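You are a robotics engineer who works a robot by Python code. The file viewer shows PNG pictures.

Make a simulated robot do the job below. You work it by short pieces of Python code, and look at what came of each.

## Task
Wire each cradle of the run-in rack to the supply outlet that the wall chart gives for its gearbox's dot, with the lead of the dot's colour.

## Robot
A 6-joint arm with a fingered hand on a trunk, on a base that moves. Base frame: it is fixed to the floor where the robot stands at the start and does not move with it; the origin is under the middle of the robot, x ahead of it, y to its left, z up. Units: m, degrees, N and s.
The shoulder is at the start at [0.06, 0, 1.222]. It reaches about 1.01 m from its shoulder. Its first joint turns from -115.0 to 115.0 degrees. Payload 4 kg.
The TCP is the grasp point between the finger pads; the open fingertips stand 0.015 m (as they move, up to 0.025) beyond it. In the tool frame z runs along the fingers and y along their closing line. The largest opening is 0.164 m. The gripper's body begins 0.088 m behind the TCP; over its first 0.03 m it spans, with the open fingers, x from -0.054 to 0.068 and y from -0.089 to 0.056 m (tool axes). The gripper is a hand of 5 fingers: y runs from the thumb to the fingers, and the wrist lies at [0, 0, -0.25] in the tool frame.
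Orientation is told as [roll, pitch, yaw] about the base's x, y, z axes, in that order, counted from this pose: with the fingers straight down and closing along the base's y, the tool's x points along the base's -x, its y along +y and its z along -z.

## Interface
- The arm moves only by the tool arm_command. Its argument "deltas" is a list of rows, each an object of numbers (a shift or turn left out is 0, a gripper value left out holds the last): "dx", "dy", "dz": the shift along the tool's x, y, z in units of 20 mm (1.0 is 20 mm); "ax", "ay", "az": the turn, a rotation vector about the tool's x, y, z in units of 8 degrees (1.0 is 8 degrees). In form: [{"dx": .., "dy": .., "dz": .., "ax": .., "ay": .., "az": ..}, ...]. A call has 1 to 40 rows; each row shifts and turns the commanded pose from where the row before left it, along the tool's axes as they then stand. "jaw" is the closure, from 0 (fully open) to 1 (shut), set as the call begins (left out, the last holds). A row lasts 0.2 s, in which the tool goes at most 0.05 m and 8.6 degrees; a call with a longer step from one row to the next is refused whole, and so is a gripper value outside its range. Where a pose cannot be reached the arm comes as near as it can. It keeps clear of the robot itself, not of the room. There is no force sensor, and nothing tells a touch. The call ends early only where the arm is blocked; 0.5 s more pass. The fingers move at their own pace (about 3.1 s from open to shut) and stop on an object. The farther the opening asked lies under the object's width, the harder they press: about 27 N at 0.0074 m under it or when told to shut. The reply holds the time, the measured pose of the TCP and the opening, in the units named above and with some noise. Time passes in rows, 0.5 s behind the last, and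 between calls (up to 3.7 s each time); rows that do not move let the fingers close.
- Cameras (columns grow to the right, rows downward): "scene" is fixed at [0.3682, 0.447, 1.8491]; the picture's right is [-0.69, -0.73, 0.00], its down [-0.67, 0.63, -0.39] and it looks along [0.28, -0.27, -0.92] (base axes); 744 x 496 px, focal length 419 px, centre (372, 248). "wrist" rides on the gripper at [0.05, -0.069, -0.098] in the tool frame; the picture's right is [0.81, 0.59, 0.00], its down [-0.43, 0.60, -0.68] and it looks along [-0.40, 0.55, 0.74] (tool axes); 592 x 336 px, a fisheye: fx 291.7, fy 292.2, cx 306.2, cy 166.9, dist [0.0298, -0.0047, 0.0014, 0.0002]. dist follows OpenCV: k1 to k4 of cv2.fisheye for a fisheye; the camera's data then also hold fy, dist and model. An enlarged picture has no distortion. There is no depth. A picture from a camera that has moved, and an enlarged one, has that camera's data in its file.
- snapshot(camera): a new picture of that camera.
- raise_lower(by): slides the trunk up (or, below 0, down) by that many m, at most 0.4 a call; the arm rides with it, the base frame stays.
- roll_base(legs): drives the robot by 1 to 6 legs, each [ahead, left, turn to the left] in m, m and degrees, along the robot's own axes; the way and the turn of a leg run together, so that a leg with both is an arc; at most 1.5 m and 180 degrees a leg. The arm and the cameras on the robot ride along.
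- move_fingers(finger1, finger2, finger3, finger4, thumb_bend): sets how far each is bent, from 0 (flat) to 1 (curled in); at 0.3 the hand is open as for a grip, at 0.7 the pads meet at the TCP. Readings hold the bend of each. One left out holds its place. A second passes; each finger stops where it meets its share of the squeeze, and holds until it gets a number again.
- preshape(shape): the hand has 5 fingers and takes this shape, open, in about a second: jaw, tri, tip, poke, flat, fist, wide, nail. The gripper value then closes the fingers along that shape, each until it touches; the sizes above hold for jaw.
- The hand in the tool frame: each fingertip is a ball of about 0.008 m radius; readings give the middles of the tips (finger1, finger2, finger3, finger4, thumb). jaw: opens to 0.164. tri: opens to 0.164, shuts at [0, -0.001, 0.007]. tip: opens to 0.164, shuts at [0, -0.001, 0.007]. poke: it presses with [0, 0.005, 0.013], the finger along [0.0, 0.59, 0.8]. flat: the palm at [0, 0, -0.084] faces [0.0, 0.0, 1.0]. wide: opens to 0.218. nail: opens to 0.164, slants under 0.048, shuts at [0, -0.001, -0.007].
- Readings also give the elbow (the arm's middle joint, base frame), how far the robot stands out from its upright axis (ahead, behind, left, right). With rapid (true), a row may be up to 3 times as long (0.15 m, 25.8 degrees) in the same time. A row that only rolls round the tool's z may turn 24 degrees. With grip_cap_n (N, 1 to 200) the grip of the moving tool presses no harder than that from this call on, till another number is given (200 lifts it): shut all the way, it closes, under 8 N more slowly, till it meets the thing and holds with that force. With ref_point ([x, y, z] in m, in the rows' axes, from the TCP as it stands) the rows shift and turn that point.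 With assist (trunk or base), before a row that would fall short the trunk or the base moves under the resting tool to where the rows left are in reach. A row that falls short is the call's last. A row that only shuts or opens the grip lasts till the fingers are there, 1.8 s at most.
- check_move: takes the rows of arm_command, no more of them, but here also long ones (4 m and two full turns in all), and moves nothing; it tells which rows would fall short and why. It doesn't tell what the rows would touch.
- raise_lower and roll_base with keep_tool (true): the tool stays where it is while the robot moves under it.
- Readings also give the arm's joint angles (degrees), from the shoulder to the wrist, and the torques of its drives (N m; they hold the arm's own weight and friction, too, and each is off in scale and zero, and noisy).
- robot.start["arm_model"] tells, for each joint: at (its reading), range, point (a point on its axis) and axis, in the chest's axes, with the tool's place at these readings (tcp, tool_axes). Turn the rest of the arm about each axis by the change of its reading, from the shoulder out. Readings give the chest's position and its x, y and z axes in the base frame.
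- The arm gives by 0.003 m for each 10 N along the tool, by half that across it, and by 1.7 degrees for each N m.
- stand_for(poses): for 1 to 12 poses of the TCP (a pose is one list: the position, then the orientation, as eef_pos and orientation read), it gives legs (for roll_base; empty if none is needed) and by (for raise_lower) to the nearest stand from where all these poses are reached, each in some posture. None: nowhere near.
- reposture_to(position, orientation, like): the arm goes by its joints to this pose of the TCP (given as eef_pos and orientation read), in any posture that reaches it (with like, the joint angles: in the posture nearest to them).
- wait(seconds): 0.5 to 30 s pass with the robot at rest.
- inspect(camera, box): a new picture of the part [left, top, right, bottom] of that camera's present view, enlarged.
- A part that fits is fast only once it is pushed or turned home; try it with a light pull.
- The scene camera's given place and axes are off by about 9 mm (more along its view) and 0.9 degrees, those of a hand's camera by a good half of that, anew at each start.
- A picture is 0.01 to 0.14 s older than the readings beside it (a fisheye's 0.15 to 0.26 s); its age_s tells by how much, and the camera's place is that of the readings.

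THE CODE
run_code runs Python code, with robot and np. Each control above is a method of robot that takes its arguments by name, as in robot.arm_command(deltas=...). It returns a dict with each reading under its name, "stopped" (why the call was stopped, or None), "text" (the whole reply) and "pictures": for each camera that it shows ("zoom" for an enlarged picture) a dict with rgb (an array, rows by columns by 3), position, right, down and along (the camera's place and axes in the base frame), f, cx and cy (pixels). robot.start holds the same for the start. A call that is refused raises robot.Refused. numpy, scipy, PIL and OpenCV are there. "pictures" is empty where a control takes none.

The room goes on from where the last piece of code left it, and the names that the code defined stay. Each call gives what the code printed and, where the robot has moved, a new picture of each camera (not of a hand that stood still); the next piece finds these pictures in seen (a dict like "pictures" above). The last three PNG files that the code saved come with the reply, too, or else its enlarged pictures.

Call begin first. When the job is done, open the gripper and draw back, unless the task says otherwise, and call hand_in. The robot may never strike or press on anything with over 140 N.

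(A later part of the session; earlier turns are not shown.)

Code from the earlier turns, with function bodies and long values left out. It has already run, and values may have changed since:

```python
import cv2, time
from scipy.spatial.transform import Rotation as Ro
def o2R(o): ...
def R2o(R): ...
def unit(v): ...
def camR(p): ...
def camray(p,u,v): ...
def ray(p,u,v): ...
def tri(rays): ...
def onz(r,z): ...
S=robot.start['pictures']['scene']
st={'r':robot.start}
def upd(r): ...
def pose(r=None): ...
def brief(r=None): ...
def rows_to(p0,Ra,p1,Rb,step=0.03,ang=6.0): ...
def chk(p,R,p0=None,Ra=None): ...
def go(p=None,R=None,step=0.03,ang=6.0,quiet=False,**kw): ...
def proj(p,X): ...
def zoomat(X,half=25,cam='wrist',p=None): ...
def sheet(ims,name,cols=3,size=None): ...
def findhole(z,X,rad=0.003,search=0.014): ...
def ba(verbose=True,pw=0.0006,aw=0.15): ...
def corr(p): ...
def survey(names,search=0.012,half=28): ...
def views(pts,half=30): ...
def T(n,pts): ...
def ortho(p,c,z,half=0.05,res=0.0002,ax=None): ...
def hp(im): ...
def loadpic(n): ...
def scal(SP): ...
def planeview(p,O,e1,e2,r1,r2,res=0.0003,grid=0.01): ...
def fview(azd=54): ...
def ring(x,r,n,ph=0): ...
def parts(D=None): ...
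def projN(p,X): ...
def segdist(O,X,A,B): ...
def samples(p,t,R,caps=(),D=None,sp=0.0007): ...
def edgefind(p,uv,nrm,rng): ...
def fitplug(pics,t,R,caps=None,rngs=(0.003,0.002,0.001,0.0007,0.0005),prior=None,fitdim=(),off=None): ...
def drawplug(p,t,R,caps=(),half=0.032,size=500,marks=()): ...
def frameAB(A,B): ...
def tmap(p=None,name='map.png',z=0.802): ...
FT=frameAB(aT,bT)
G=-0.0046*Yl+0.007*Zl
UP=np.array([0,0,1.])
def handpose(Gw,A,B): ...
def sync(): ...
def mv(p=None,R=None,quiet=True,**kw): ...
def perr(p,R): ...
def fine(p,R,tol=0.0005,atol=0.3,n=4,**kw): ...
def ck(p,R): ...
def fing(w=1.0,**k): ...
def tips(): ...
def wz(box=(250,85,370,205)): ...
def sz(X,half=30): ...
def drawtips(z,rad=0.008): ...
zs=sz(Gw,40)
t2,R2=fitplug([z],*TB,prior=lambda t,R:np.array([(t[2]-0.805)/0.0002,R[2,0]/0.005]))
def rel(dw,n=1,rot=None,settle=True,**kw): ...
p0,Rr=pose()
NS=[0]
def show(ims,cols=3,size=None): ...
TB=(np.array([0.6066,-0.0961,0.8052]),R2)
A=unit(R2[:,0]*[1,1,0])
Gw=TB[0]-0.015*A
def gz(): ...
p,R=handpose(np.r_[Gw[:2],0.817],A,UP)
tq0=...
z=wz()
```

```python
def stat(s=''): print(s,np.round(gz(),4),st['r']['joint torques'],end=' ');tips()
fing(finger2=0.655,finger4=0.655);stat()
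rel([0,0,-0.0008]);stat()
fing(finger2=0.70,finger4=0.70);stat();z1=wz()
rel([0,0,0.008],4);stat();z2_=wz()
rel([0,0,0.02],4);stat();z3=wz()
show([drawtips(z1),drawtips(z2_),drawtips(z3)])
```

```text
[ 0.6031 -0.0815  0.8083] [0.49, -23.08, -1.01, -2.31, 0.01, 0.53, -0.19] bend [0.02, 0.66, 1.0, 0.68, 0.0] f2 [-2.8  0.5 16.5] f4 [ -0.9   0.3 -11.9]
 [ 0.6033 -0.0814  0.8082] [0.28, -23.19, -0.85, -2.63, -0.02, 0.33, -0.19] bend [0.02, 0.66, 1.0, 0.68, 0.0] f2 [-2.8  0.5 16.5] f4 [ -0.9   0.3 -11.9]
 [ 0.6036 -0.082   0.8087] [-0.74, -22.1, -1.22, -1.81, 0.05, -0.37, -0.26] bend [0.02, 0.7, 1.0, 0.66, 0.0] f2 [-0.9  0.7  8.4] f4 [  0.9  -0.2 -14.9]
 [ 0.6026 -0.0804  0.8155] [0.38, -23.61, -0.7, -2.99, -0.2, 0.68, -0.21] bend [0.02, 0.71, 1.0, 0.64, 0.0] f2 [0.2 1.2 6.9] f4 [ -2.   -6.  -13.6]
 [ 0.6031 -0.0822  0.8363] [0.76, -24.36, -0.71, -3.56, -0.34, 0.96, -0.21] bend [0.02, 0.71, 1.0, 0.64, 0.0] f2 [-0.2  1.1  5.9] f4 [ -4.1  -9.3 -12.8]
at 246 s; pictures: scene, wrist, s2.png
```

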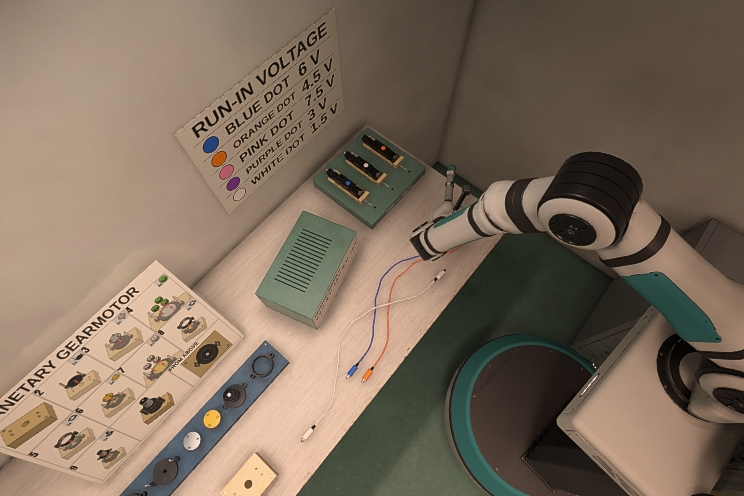

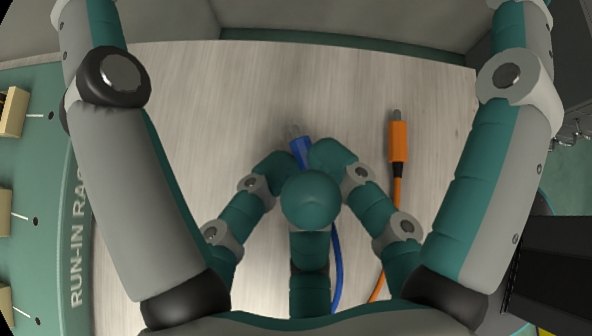

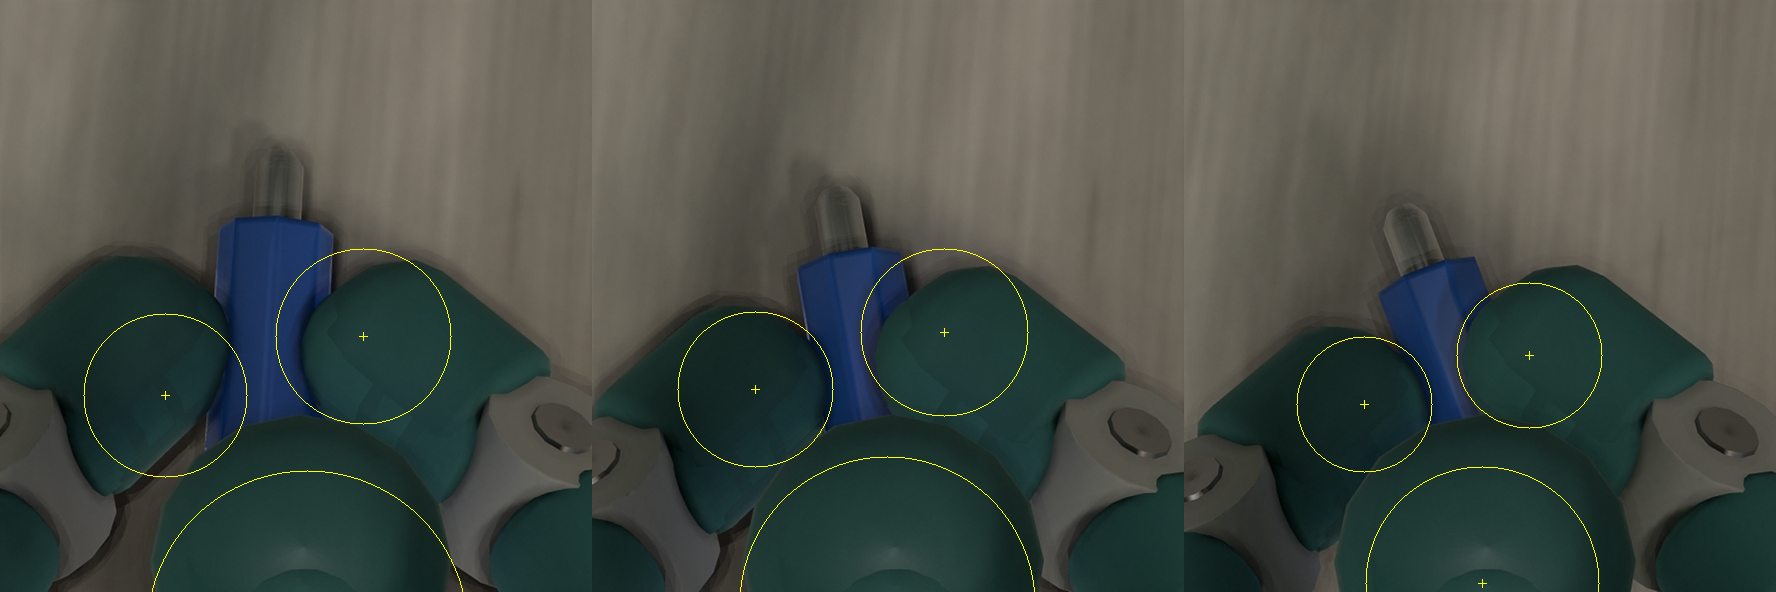

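```python
rel([0,0,-0.015],4);stat()
for i in range(8):
    if st['r']['joint torques'][5]<0.8: break
    rel([0,0,-0.0015]);stat()
fing(finger2=0.62,finger4=0.62);stat()
rel([0,0,0.01],2);stat()
z=wz();show([drawtips(z)])
```

```text
[ 0.6028 -0.0801  0.8223] [0.5, -24.61, -0.55, -3.34, -0.38, 0.98, -0.19] bend [0.02, 0.71, 1.0, 0.64, 0.0] f2 [-0.2  1.1  5.9] f4 [ -4.1  -9.3 -12.8]
 [ 0.6038 -0.0807  0.8211] [0.68, -24.83, -0.92, -3.34, -0.34, 0.94, -0.19] bend [0.02, 0.71, 1.0, 0.64, 0.0] f2 [-0.2  1.1  5.9] f4 [ -4.1  -9.3 -12.8]
 [ 0.6033 -0.0814  0.8185] [0.74, -24.43, -1.06, -3.11, -0.3, 0.89, -0.19] bend [0.02, 0.71, 1.0, 0.64, 0.0] f2 [-0.2  1.1  5.9] f4 [ -4.1  -9.3 -12.8]
 [ 0.6034 -0.0811  0.8179] [0.79, -24.39, -1.03, -3.08, -0.37, 0.73, -0.26] bend [0.02, 0.71, 1.0, 0.65, 0.0] f2 [-0.2  1.1  5.9] f4 [ -3.8  -7.1 -12.1]
 [ 0.602  -0.0811  0.818 ] [0.52, -23.72, -0.81, -2.63, -0.3, 0.26, -0.19] bend [0.02, 0.63, 1.0, 0.61, 0.0] f2 [-3.  -2.3 21. ] f4 [ -2.8  -8.5 -21.2]
 [ 0.6033 -0.0816  0.8277] [0.58, -24.47, -0.52, -3.35, -0.33, 0.96, -0.19] bend [0.02, 0.62, 1.0, 0.61, 0.0] f2 [-2.1 -2.5 23.2] f4 [ -1.2  -3.9 -25.2]
at 255 s; pictures: scene, wrist, s3.png
```

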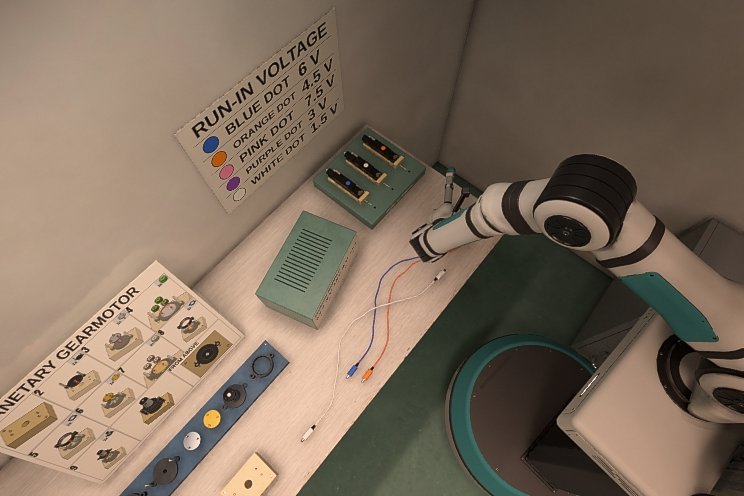

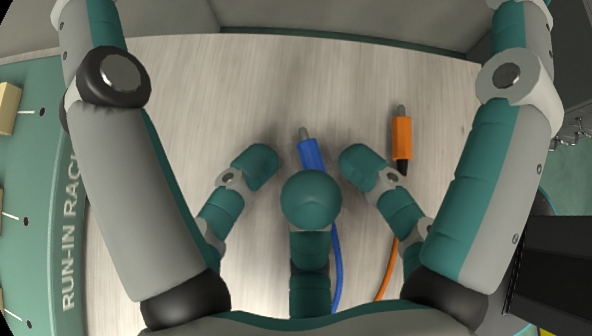

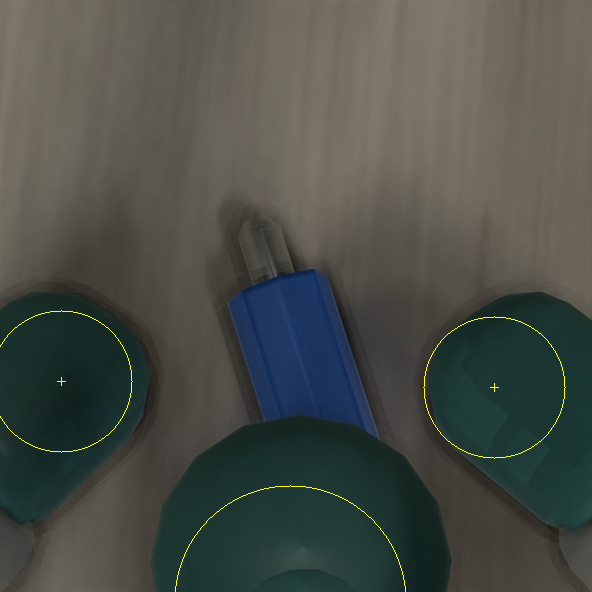

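```python
def fcaps():
    p,R=pose();T=np.array(st['r']['fingertips']);out=[]
    e3=np.array([np.cos(np.radians(126)),np.sin(np.radians(126)),0])
    out.append((p+R@(-0.021*e3+[0,0,-0.045]),p+R@(-0.008*e3+[0,0,-0.034]),0.0112))
    for i,azd in((1,54),(3,198)):
        e=np.array([np.cos(np.radians(azd)),np.sin(np.radians(azd)),0])
        out.append((p+R@(T[i]+0.001*e),p+R@(T[i]+0.014*e+[0,0,-0.009]),0.0105))
    return out
def tblprior(t,R): return np.array([(t[2]-0.8052)/0.00005,R[2,0]/0.003])
def seeplug(t,Rp,rngs=(0.004,0.003,0.002,0.001,0.0006,0.0005)):
    z=zoomat(t-0.01*Rp[:,0],55,p=corr(robot.snapshot(camera='wrist')['pictures']['wrist']));cp=fcaps()
    t,Rp=fitplug([z],t,Rp,[cp],rngs=rngs,prior=tblprior);return t,Rp,drawplug(z,t,Rp,cp)
def rotz(d): return Ro.from_euler('z',d,degrees=True).as_matrix()
def rollx(R,d): return R@Ro.from_euler('x',d,degrees=True).as_matrix()
def pickpix(z,front,other,zz=0.8052):
    z=corr(z);a=onz(ray(z,*front),zz);b=onz(ray(z,*other),zz);return a,rollx(frameAB(a-b,UP),22.5)
t,Rp=pickpix(z,(277,283),(320,420));t,Rp,im=seeplug(t,Rp);print(t,Rp[:,0])
def hover(t,Rp,h,dp=0.015,**kw):
    A=unit(Rp[:,0]*[1,1,0]);Gw=t-dp*A;Gw[2]=h;p,R=handpose(Gw,A,UP);mv(p,R,**kw);upd(robot.wait(seconds=0.5))
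def offs(t,Rp,dp=0.015):
    p,R=pose();F=R@FT;A=unit(Rp[:,0]*[1,1,0]);d=(t-dp*A)-gz();Ah=unit(F[:,0]*[1,1,0])
    return np.array([d@Ah,d@np.cross(Ah,UP),np.degrees(np.cross(Ah,A)[2])]),Ah
def align(t,Rp,dp=0.015,n=5):
    for i in range(n):
        t,Rp,im=seeplug(t,Rp,rngs=(0.003,0.002,0.001,0.0005));o,Ah=offs(t,Rp,dp);print('  off',np.round(o*[1000,1000,1],1),gz())
        if abs(o[0])<0.001 and abs(o[1])<0.0005: break
        rel(o[0]*Ah+o[1]*np.cross(Ah,UP))
    return t,Rp,im
hover(t,Rp,0.826);t,Rp,im2=seeplug(t,Rp)
hover(t,Rp,0.816);fing(finger2=0.64,finger4=0.64);t,Rp,im3=align(t,Rp)
show([im,im2,im3])
```

```text
[ 0.6073 -0.0947  0.8052] [ 0.4969 -0.8678 -0.    ]
  off [-1.   2.4 -0.3] [ 0.6025 -0.0812  0.8172]
  off [ 0.5 -1.1 -0.1] [ 0.5992 -0.0819  0.8166]
  off [-0.6  1.3 -0.2] [ 0.6006 -0.0811  0.8163]
  off [ 1.3 -1.1 -0.4] [ 0.5983 -0.0822  0.8166]
  off [ 0.3 -0.7 -0.2] [ 0.6013 -0.082   0.8163]
at 264 s; pictures: scene, wrist, s4.png
```

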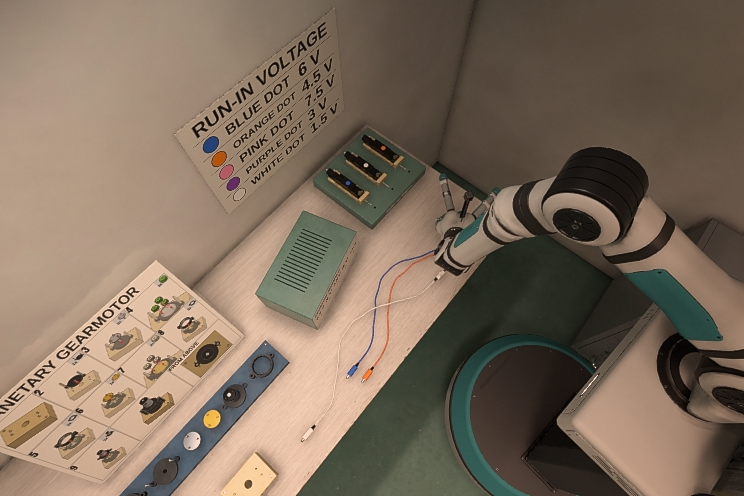

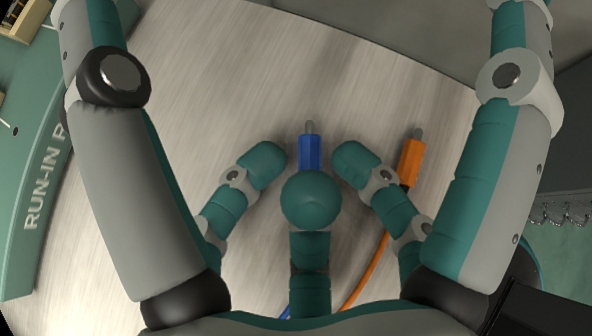

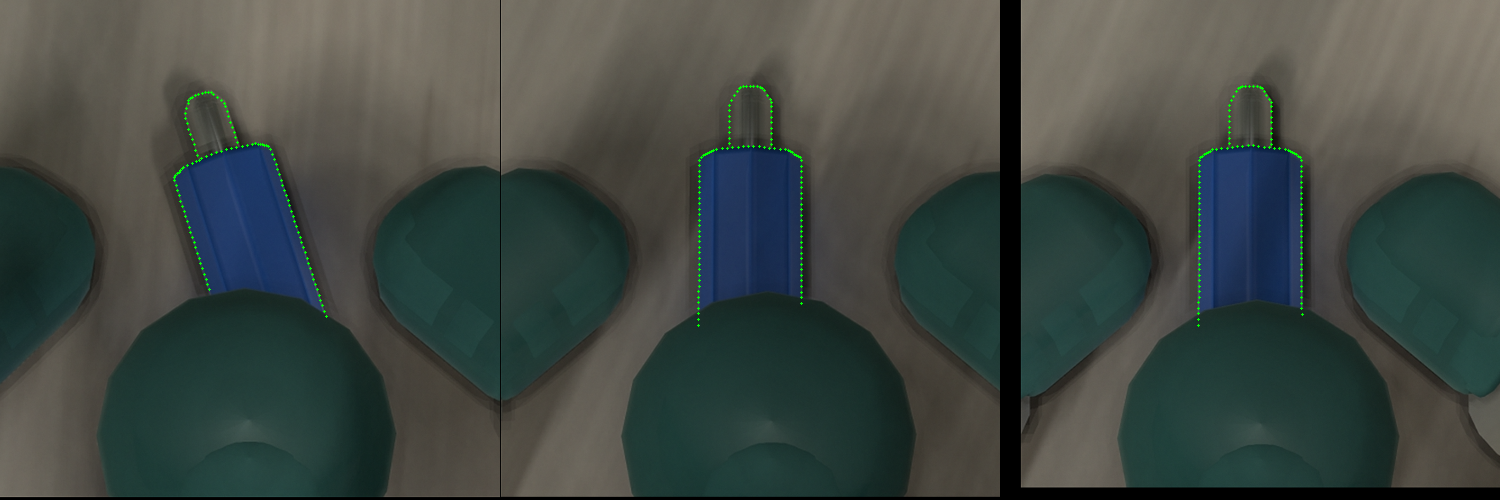

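```python
def tq(i=5,n=3):
    return np.mean([upd(robot.wait(seconds=0.5))['joint torques'][i] for _ in range(n)])
rel([0,0,0],grip_cap_n=6)
fing(finger2=0.652,finger4=0.652);stat()
t,Rp,im=seeplug(t,Rp);print(offs(t,Rp)[0]*[1000,1000,1])
q0=tq();print(q0)
for i in range(10):
    rel([0,0,-0.001]);q=tq(n=1);stat()
    if abs(q-q0)>0.2: break
t,Rp,im=seeplug(t,Rp);print(offs(t,Rp)[0]*[1000,1000,1]);ims=[drawtips(wz())]
for b in [0.662,0.672,0.682]:
    fing(finger2=b,finger4=b);stat(b);ims.append(drawtips(wz()))
show(ims,4,(450,450))
```

```text
[ 0.6018 -0.083   0.8151] [0.48, -23.05, -0.54, -2.33, -0.2, 1.04, -0.23] bend [0.02, 0.65, 1.0, 0.65, 0.0] f2 [-1.  -0.9 17.8] f4 [ -1.2  -0.5 -18.2]
[-1.8884  1.1726 -0.6567]
1.0166666666666668
 [ 0.6019 -0.083   0.8151] [0.92, -23.0, -0.81, -2.02, -0.15, 1.05, -0.22] bend [0.02, 0.65, 1.0, 0.65, 0.0] f2 [-1.  -0.9 17.8] f4 [ -1.2  -0.5 -18.2]
 [ 0.6024 -0.082   0.8146] [0.82, -23.43, -0.7, -2.1, -0.15, 1.0, -0.23] bend [0.02, 0.65, 1.0, 0.65, 0.0] f2 [-1.  -0.9 17.8] f4 [ -1.2  -0.5 -18.2]
 [ 0.6012 -0.0823  0.8132] [0.72, -23.13, -1.11, -2.49, -0.19, 0.99, -0.19] bend [0.02, 0.65, 1.0, 0.65, 0.0] f2 [-1.  -0.9 17.8] f4 [ -1.2  -0.5 -18.2]
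 [ 0.6018 -0.0816  0.8115] [0.69, -22.9, -0.58, -2.37, -0.19, 1.05, -0.22] bend [0.02, 0.65, 1.0, 0.65, 0.0] f2 [-1.  -0.9 17.8] f4 [ -1.2  -0.5 -18.2]
 [ 0.6024 -0.0813  0.8104] [0.73, -23.03, -0.79, -2.05, -0.12, 1.02, -0.21] bend [0.02, 0.65, 1.0, 0.65, 0.0] f2 [-1.  -0.9 17.8] f4 [ -1.2  -0.5 -18.2]
 [ 0.6026 -0.0798  0.8111] [0.64, -23.11, -0.84, -2.17, -0.14, 0.99, -0.22] bend [0.02, 0.65, 1.0, 0.65, 0.0] f2 [-1.  -0.9 17.8] f4 [ -1.2  -0.5 -18.2]
 [ 0.6021 -0.0822  0.8089] [0.46, -23.36, -0.8, -2.48, -0.19, 0.94, -0.23] bend [0.02, 0.65, 1.0, 0.65, 0.0] f2 [-1.  -0.9 17.8] f4 [ -1.2  -0.5 -18.2]
 [ 0.6019 -0.0812  0.8083] [1.02, -21.15, -0.8, -1.17, 0.05, 0.4, -0.18] bend [0.02, 0.66, 1.0, 0.66, 0.0] f2 [-0.9  0.  16.6] f4 [  0.1   0.5 -16.8]
[ 0.5546  2.1979 -0.3643]
0.662 [ 0.6017 -0.0813  0.8079] [1.03, -21.54, -0.92, -1.46, -0.01, 0.57, -0.13] bend [0.02, 0.66, 1.0, 0.66, 0.0] f2 [-0.6  0.1 15.8] f4 [ -0.8   0.3 -15.1]
0.672 [ 0.6014 -0.0813  0.8079] [0.49, -21.98, -1.06, -1.75, -0.03, 0.46, -0.19] bend [0.02, 0.67, 1.0, 0.67, 0.0] f2 [ 0.5  0.5 13.3] f4 [ -0.5  -0.8 -12.9]
0.682 [ 0.6014 -0.0814  0.8075] [0.98, -22.43, -1.01, -1.99, -0.18, 0.88, -0.19] bend [0.02, 0.67, 1.0, 0.67, 0.0] f2 [ 2.3  0.8 13.4] f4 [  0.9   1.5 -13.5]
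at 286 s; pictures: scene, wrist, s5.png
```

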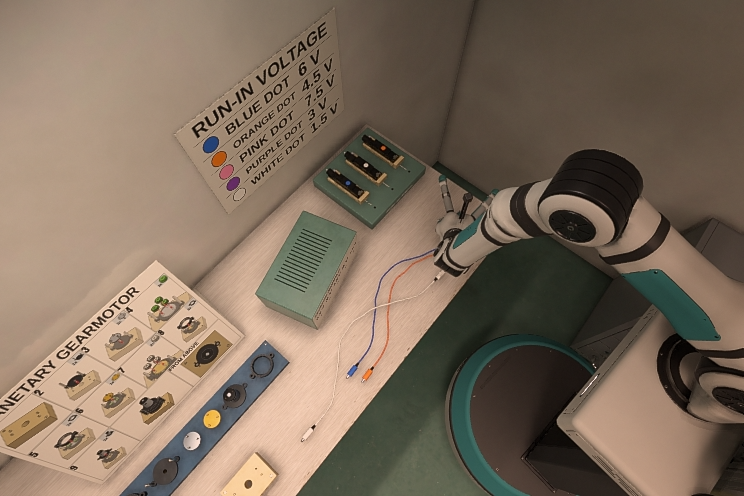

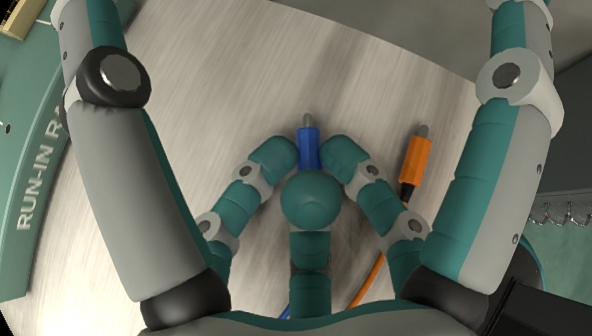

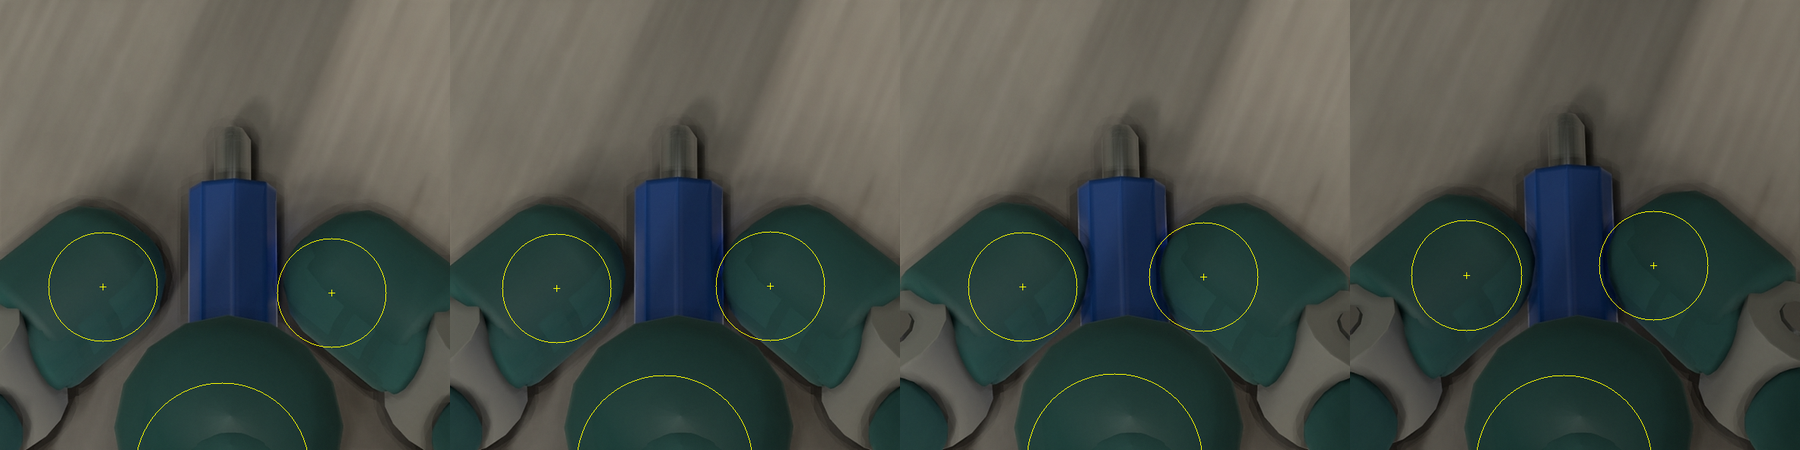

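```python
ims=[]
for d in [0.005,0.01,0.02]:
    rel([0,0,d],3);stat();ims.append(drawtips(wz()))
upd(robot.wait(seconds=4));stat();ims.append(drawtips(wz()))
show(ims,4,(450,450))
```

```text
[ 0.6016 -0.0814  0.812 ] [0.47, -23.27, -0.78, -2.19, -0.17, 1.03, -0.22] bend [0.02, 0.67, 1.0, 0.66, 0.0] f2 [ 2.4 -0.5 11.8] f4 [  2.3   0.7 -14.2]
 [ 0.6015 -0.0813  0.8226] [0.23, -23.37, -0.88, -2.25, -0.25, 0.99, -0.18] bend [0.02, 0.67, 1.0, 0.66, 0.0] f2 [ 2.4 -0.5 11.8] f4 [  2.3   0.7 -14.2]
 [ 0.6003 -0.0816  0.8444] [0.63, -22.42, -0.74, -2.63, -0.21, 1.04, -0.19] bend [0.02, 0.68, 1.0, 0.67, 0.0] f2 [ 2.5  1.6 11. ] f4 [  2.1   0.8 -12.5]
 [ 0.6003 -0.0817  0.8443] [0.64, -22.61, -0.85, -2.57, -0.18, 0.97, -0.21] bend [0.02, 0.68, 1.0, 0.67, 0.0] f2 [ 2.5  1.6 11. ] f4 [  2.1   0.8 -12.5]
at 295 s; pictures: scene, wrist, s6.png
```

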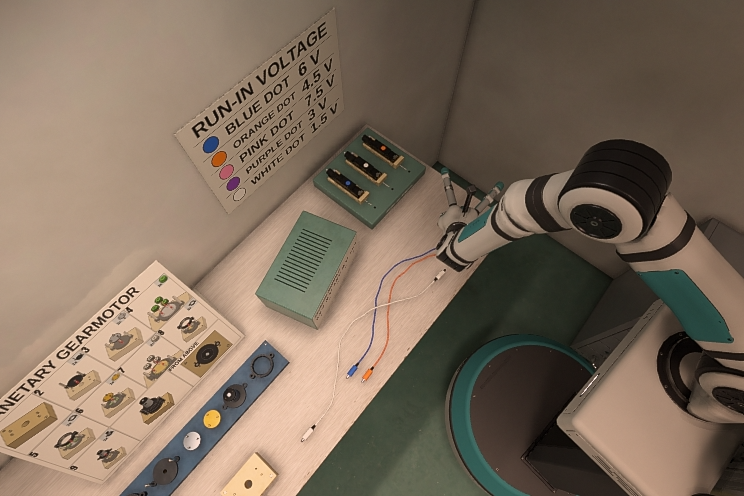

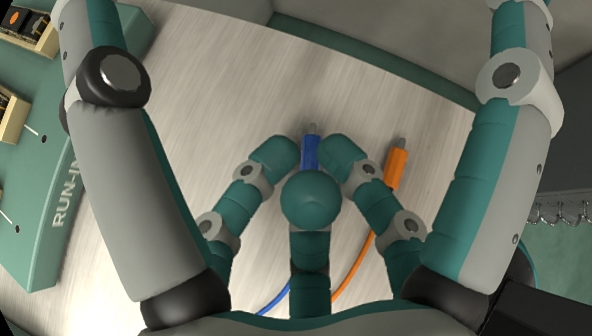

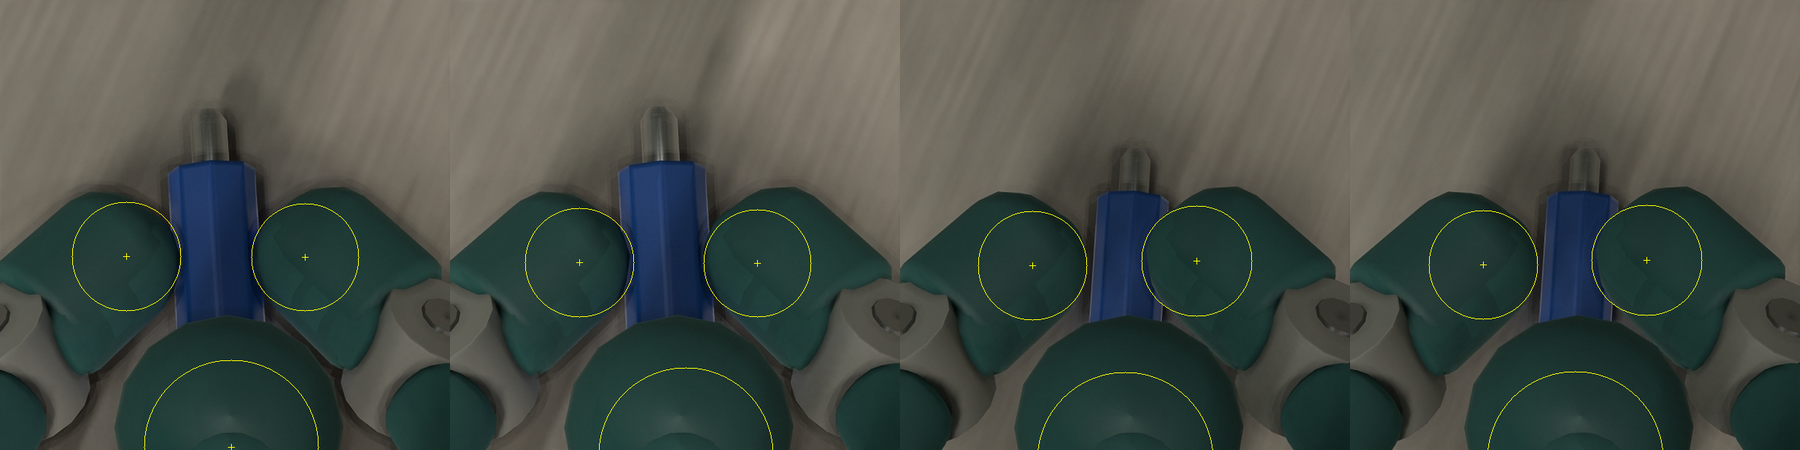

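```python
fing(finger2=0.62,finger4=0.62)
t,Rp,im=seeplug(t,Rp);print(t,Rp[:,0])
def align(t,Rp,dp=0.015,n=5,gain=0.7):
    for i in range(n):
        t,Rp,im=seeplug(t,Rp,rngs=(0.003,0.002,0.001,0.0005));o,Ah=offs(t,Rp,dp);print('  off',np.round(o*[1000,1000,1],1),gz())
        if (abs(o[0])<0.0012 and abs(o[1])<0.0007) or i==n-1: break
        rel(gain*(o[0]*Ah+o[1]*np.cross(Ah,UP)))
    return t,Rp,im
hover(t,Rp,0.813);fing(finger2=0.645,finger4=0.645);t,Rp,im3=align(t,Rp)
def touchdown(thr=0.3,n=8):
    q0=tq(n=2)
    for i in range(n):
        rel([0,0,-0.0012]);q=tq(n=1);stat()
        if abs(q-q0)>thr: break
    return q0
q0=touchdown()
rel([0,0,0],grip_cap_n=12)
ims=[im3]
for b in [0.66,0.67,0.68,0.69,0.70]:
    fing(finger2=b,finger4=b);stat(b);ims.append(drawtips(wz()))
show(ims,3,(450,450))
```

```text
[ 0.6051 -0.0947  0.8052] [ 0.4377 -0.8991 -0.0003]
  off [ 1.5 -0.2 -0.2] [ 0.5979 -0.0812  0.8127]
  off [-0.7 -0.6  0. ] [ 0.5984 -0.0824  0.8123]
 [ 0.5985 -0.0819  0.8109] [0.73, -23.46, -0.61, -2.37, -0.19, 1.02, -0.22] bend [0.02, 0.64, 1.0, 0.64, 0.0] f2 [-1.8 -1.3 19.6] f4 [ -1.8  -0.6 -21. ]
 [ 0.5996 -0.0806  0.8105] [0.75, -23.25, -0.87, -2.26, -0.18, 0.96, -0.2] bend [0.02, 0.64, 1.0, 0.64, 0.0] f2 [-1.4 -0.4 19.1] f4 [ -1.8  -0.6 -21. ]
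 [ 0.6    -0.0806  0.8103] [0.35, -21.64, -0.8, -1.68, -0.09, 0.47, -0.15] bend [0.02, 0.64, 1.0, 0.65, 0.0] f2 [-1.8 -0.3 19.5] f4 [ -1.7  -0.5 -17.8]
0.66 [ 0.598  -0.0813  0.8093] [0.59, -23.13, -0.92, -2.64, -0.18, 0.87, -0.16] bend [0.02, 0.67, 1.0, 0.66, 0.0] f2 [ 0.  -0.3 12.3] f4 [ -1.    0.2 -15.4]
0.67 [ 0.5981 -0.0812  0.8091] [0.67, -23.01, -0.84, -2.45, -0.22, 0.99, -0.21] bend [0.02, 0.67, 1.0, 0.67, 0.0] f2 [ 0.1 -0.2 12.5] f4 [  0.    0.5 -14.6]
0.68 [ 0.598  -0.0813  0.8093] [0.61, -22.77, -0.58, -2.37, -0.09, 0.82, -0.19] bend [0.02, 0.67, 1.0, 0.68, 0.0] f2 [ 1.3 -0.8 12.8] f4 [  0.7   0.2 -11.1]
0.69 [ 0.5981 -0.0813  0.8095] [0.28, -22.76, -0.94, -1.95, -0.08, 0.68, -0.17] bend [0.02, 0.67, 1.0, 0.67, 0.0] f2 [ 1.3  0.  11.4] f4 [  1.5  -0.2 -12.3]
0.7 [ 0.5981 -0.0813  0.8092] [0.39, -23.12, -0.98, -1.93, -0.12, 0.91, -0.15] bend [0.02, 0.67, 1.0, 0.67, 0.0] f2 [ 1.  -0.  14.1] f4 [  0.5   0.8 -12.8]
at 318 s; pictures: scene, wrist, s7.png
```

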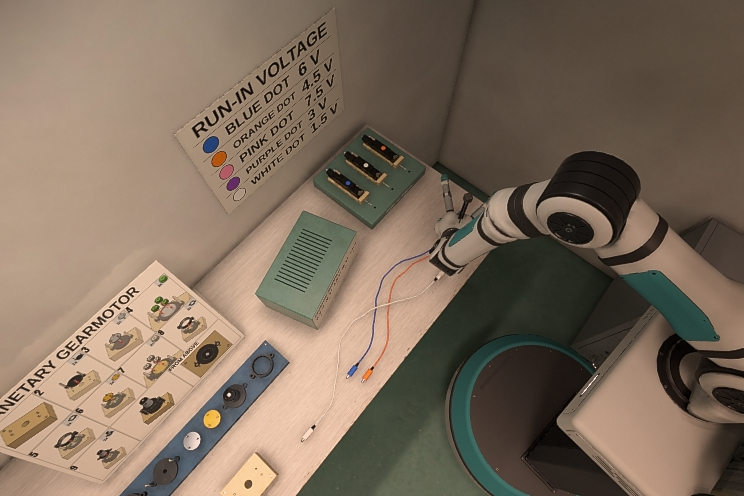

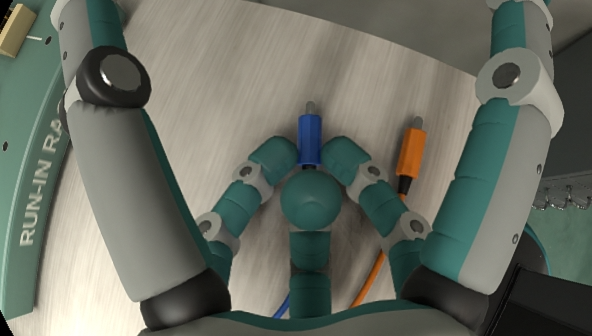

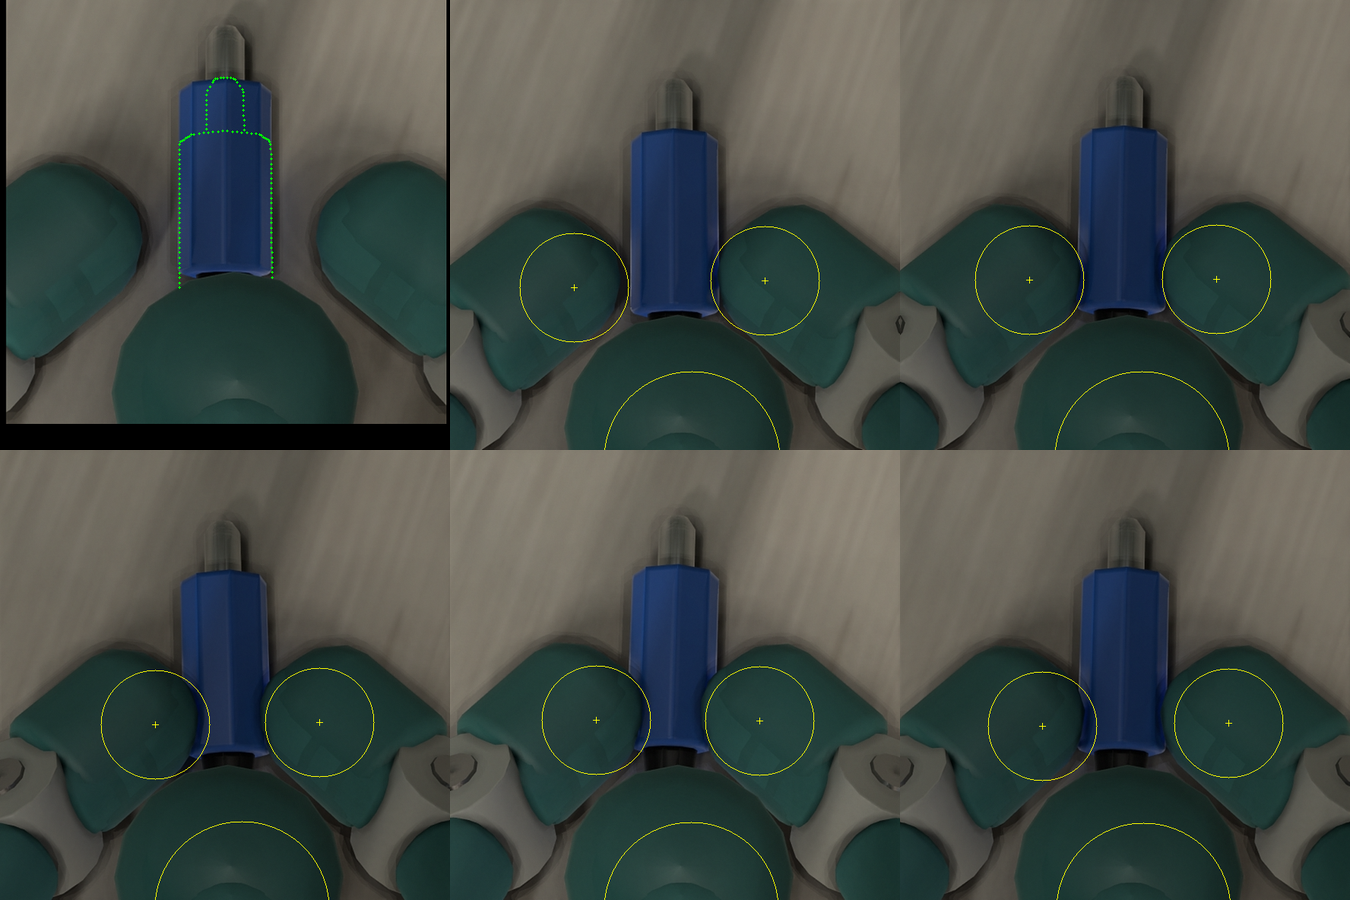

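```python
ims=[]
for d in [0.004,0.006]:
    rel([0,0,d],4);stat();ims.append(drawtips(wz()))
for i in range(4):
    upd(robot.wait(seconds=3));stat();ims.append(drawtips(wz()))
show(ims,3,(450,450))
```

```text
[ 0.6008 -0.0808  0.8125] [0.83, -23.31, -0.89, -2.25, -0.2, 1.02, -0.14] bend [0.02, 0.66, 1.0, 0.66, 0.0] f2 [ 0.3  0.9 14.1] f4 [  0.7   0.8 -14.5]
 [ 0.5994 -0.0813  0.8176] [0.57, -22.96, -0.94, -2.56, -0.18, 1.0, -0.19] bend [0.02, 0.66, 1.0, 0.66, 0.0] f2 [ 0.3  0.9 14.1] f4 [  0.7   0.8 -14.5]
 [ 0.5994 -0.0813  0.8176] [0.82, -23.42, -0.98, -2.79, -0.21, 0.99, -0.18] bend [0.02, 0.66, 1.0, 0.66, 0.0] f2 [ 0.3  0.9 14.1] f4 [  0.7   0.8 -14.5]
 [ 0.5994 -0.0813  0.8176] [0.47, -23.54, -0.91, -2.01, -0.16, 0.97, -0.24] bend [0.02, 0.66, 1.0, 0.66, 0.0] f2 [ 0.3  0.9 14.1] f4 [  0.7   0.8 -14.5]
 [ 0.5994 -0.0813  0.8176] [0.73, -23.63, -0.97, -2.5, -0.14, 1.02, -0.2] bend [0.02, 0.66, 1.0, 0.66, 0.0] f2 [ 0.3  0.9 14.1] f4 [  0.7   0.8 -14.5]
 [ 0.5994 -0.0813  0.8176] [0.68, -23.09, -0.98, -2.29, -0.18, 0.98, -0.18] bend [0.02, 0.66, 1.0, 0.66, 0.0] f2 [ 0.3  0.9 14.1] f4 [  0.7   0.8 -14.5]
at 333 s; pictures: scene, wrist, s8.png
```

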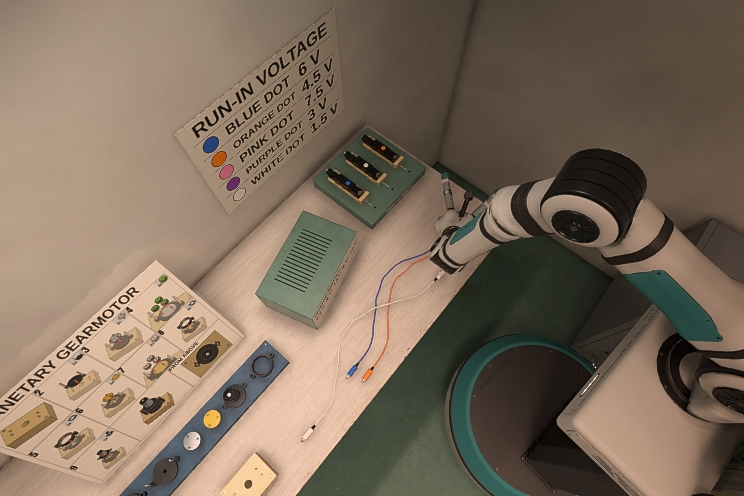

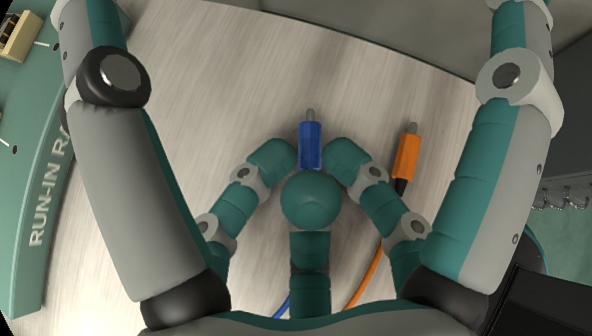

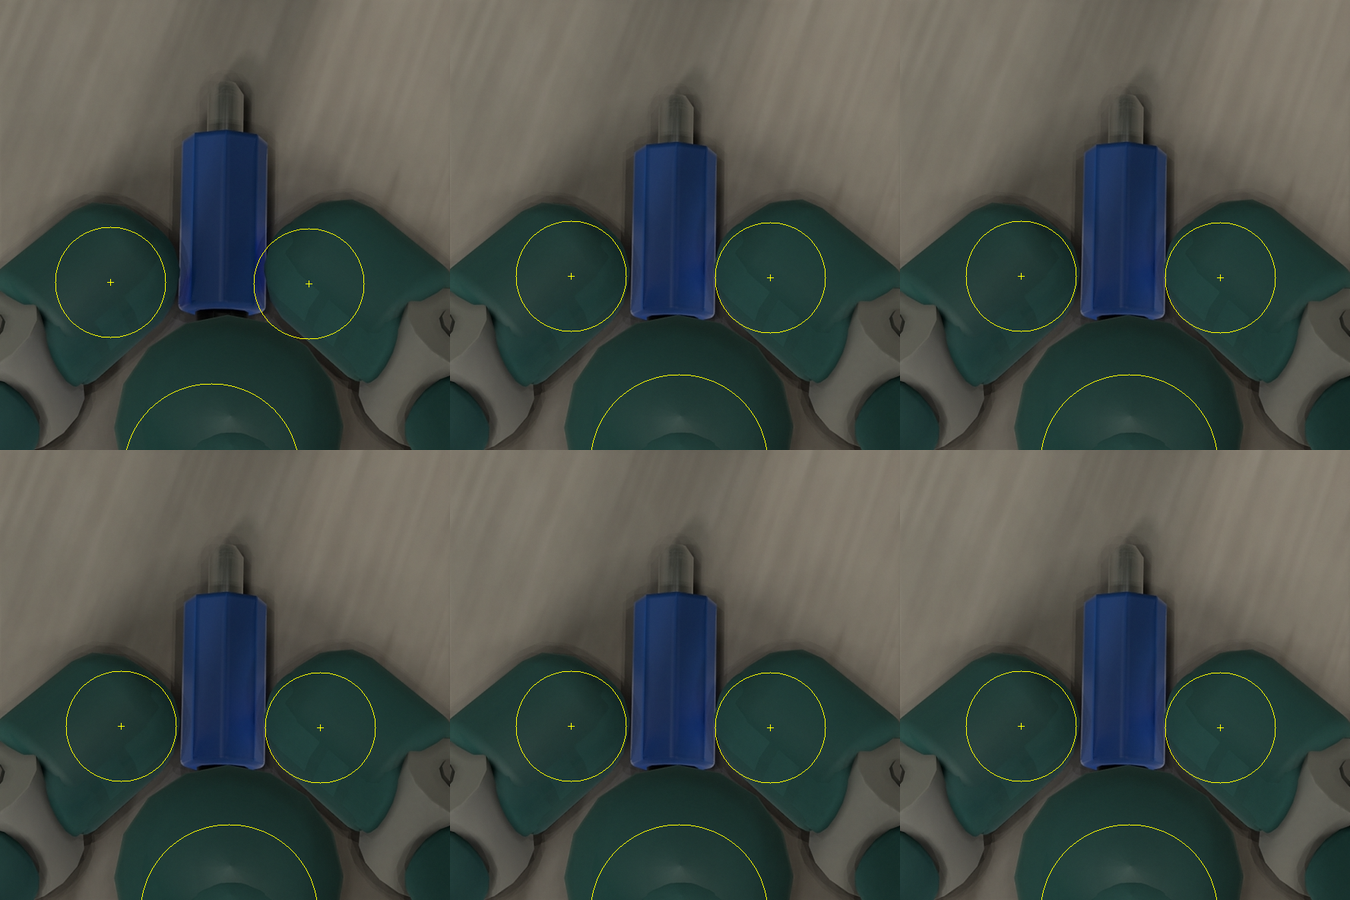

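```python
def gradimg(p,sig):
    lab=cv2.GaussianBlur(cv2.cvtColor(p['rgb'],cv2.COLOR_RGB2LAB).astype(np.float32),(0,0),sig)*np.array([0.7,1.5,1.5],np.float32)
    return cv2.Sobel(lab,cv2.CV_32F,1,0)/8*sig,cv2.Sobel(lab,cv2.CV_32F,0,1)/8*sig
def coarse(p,t,R,caps,da=0.012,dl=0.006,dy=16):
    p=corr(p);sm=samples(p,t,R,(),sp=0.0008);Xl=np.array([o[5] for o in sm]);nr=np.array([o[4] for o in sm]);sc=p['f']/((t-p['position'])@camR(p)[:,2])
    gx,gy=gradimg(p,0.0005*sc);H,Wd=gx.shape[:2];mask=np.ones((H,Wd),np.uint8)
    for A,B,r in caps:
        u=projN(p,np.array([A,B]));rr=r*p['f']/((A-p['position'])@camR(p)[:,2]);cv2.line(mask,tuple(int(a) for a in u[0]),tuple(int(a) for a in u[1]),0,int(2*rr))
    gx*=mask[...,None];gy*=mask[...,None];w=np.where(abs(nr@unit(np.diff(projN(p,np.array([t,t+0.01*R[:,0]])),axis=0)[0]))>0.6,3.0,1.0)
    best=(-1,);c=t-0.013*R[:,0];A=R[:,0];L=np.cross(UP,A);C=camR(p)
    for y in np.arange(-dy,dy+.1,2):
        Rz=rotz(y);X0=c+(t-c+Xl@R.T)@Rz.T
        g=np.array([a*A+l*L for a in np.arange(-da,da+1e-6,0.0007) for l in np.arange(-dl,dl+1e-6,0.0007)])
        cc=(X0[None]+g[:,None]-p['position'])@C;u=np.clip(np.round(p['cx']+p['f']*cc[...,0]/cc[...,2]).astype(int),0,Wd-1);v=np.clip(np.round(p['cy']+p['f']*cc[...,1]/cc[...,2]).astype(int),0,H-1)
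        s=(np.sqrt(np.linalg.norm(gx[v,u]*nr[None,:,0,None]+gy[v,u]*nr[None,:,1,None],axis=2))*w).sum(1);i=s.argmax()
        if s[i]>best[0]: best=(s[i],c+g[i]+Rz@(t-c),Rz@R)
    return best[1],best[2]
def wsnap(): return corr(robot.snapshot(camera='wrist')['pictures']['wrist'])
def seeplug(t,Rp,rngs=(0.001,0.0007,0.0005),**k):
    z=zoomat(t-0.01*Rp[:,0],60,p=wsnap());cp=fcaps();Rp=rollx(frameAB(Rp[:,0]*[1,1,0],UP),22.5);t=np.r_[t[:2],0.8052]
    t,Rp=coarse(z,t,Rp,cp,**k);t,Rp=fitplug([z],t,Rp,[cp],rngs=rngs,prior=tblprior);return t,Rp,drawplug(z,t,Rp,cp)
def align(t,Rp,dp=0.015,n=5,gain=0.7):
    for i in range(n):
        t,Rp,im=seeplug(t,Rp,da=0.005,dl=0.004,dy=4);o,Ah=offs(t,Rp,dp);print('  off',np.round(o*[1000,1000,1],1),gz())
        if (abs(o[0])<0.0012 and abs(o[1])<0.0007) or i==n-1: break
        rel(gain*(o[0]*Ah+o[1]*np.cross(Ah,UP)))
    return t,Rp,im
fing(finger2=0.63,finger4=0.63)
t0_=time.time();t,Rp,im=seeplug(t,Rp);print(t,Rp[:,0],time.time()-t0_)
hover(t,Rp,0.813);fing(finger2=0.65,finger4=0.65);t,Rp,im3=align(t,Rp)
q0=touchdown(0.4)
ims=[im3,drawtips(wz())]
fing(finger2=0.72,finger4=0.72,w=0);stat();upd(robot.wait(seconds=1.5));stat();ims.append(drawtips(wz()))
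for d in [0.004,0.006]:
    rel([0,0,d],4);stat();ims.append(drawtips(wz()))
upd(robot.wait(seconds=6));stat();ims.append(drawtips(wz()))
show(ims,3,(450,450))
```

```text
[ 0.6085 -0.1014  0.8065] [ 0.4206 -0.9072  0.0006] 5.107757806777954
  off [ 0.5 -0.1 -0.7] [ 0.6026 -0.0878  0.8132]
 [ 0.6031 -0.0878  0.8136] [0.69, -23.61, -0.82, -2.69, -0.23, 0.99, -0.2] bend [0.02, 0.65, 1.0, 0.65, 0.0] f2 [-0.9  0.7 18. ] f4 [ -1.1  -1.1 -17. ]
 [ 0.6018 -0.0884  0.8117] [0.36, -23.64, -0.69, -2.46, -0.2, 1.03, -0.19] bend [0.02, 0.65, 1.0, 0.65, 0.0] f2 [-0.9  0.7 18. ] f4 [ -1.1  -1.1 -17. ]
 [ 0.6033 -0.0875  0.8102] [0.46, -23.41, -0.8, -2.93, -0.21, 0.94, -0.21] bend [0.02, 0.65, 1.0, 0.65, 0.0] f2 [-0.9  0.7 18. ] f4 [ -1.1  -1.1 -17. ]
 [ 0.6021 -0.0893  0.8087] [0.27, -23.68, -1.13, -2.49, -0.22, 0.91, -0.16] bend [0.02, 0.65, 1.0, 0.65, 0.0] f2 [-0.9  0.7 18. ] f4 [ -1.1  -1.1 -17. ]
 [ 0.603  -0.0888  0.8089] [0.46, -21.56, -0.89, -2.1, -0.12, 0.24, -0.17] bend [0.02, 0.65, 1.0, 0.65, 0.0] f2 [-1.7 -0.6 17.9] f4 [ -1.7  -0.8 -16.8]
 [ 0.6019 -0.0891  0.8092] [0.77, -23.79, -0.84, -2.22, -0.25, 0.96, -0.2] bend [0.02, 0.67, 1.0, 0.67, 0.0] f2 [ 0.2  0.3 12.7] f4 [ -0.7   0.9 -14.5]
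 [ 0.6021 -0.0891  0.8093] [0.65, -23.33, -0.7, -2.46, -0.17, 1.0, -0.22] bend [0.02, 0.68, 1.0, 0.66, 0.0] f2 [ 2.4  2.1 11. ] f4 [  1.9   1.7 -14.2]
 [ 0.603  -0.088   0.8131] [0.37, -23.57, -0.73, -2.72, -0.24, 1.01, -0.18] bend [0.02, 0.68, 1.0, 0.66, 0.0] f2 [ 2.4  2.1 11. ] f4 [  1.9   1.7 -14.2]
 [ 0.6019 -0.0892  0.8172] [0.69, -23.08, -0.99, -2.76, -0.22, 1.04, -0.22] bend [0.02, 0.68, 1.0, 0.66, 0.0] f2 [ 2.4  2.1 11. ] f4 [  1.9   1.7 -14.2]
 [ 0.6019 -0.0892  0.8172] [0.52, -23.75, -0.91, -2.37, -0.2, 1.0, -0.22] bend [0.02, 0.68, 1.0, 0.66, 0.0] f2 [ 2.4  2.1 11. ] f4 [  1.9   1.7 -14.2]
at 358 s; pictures: scene, wrist, s9.png
```

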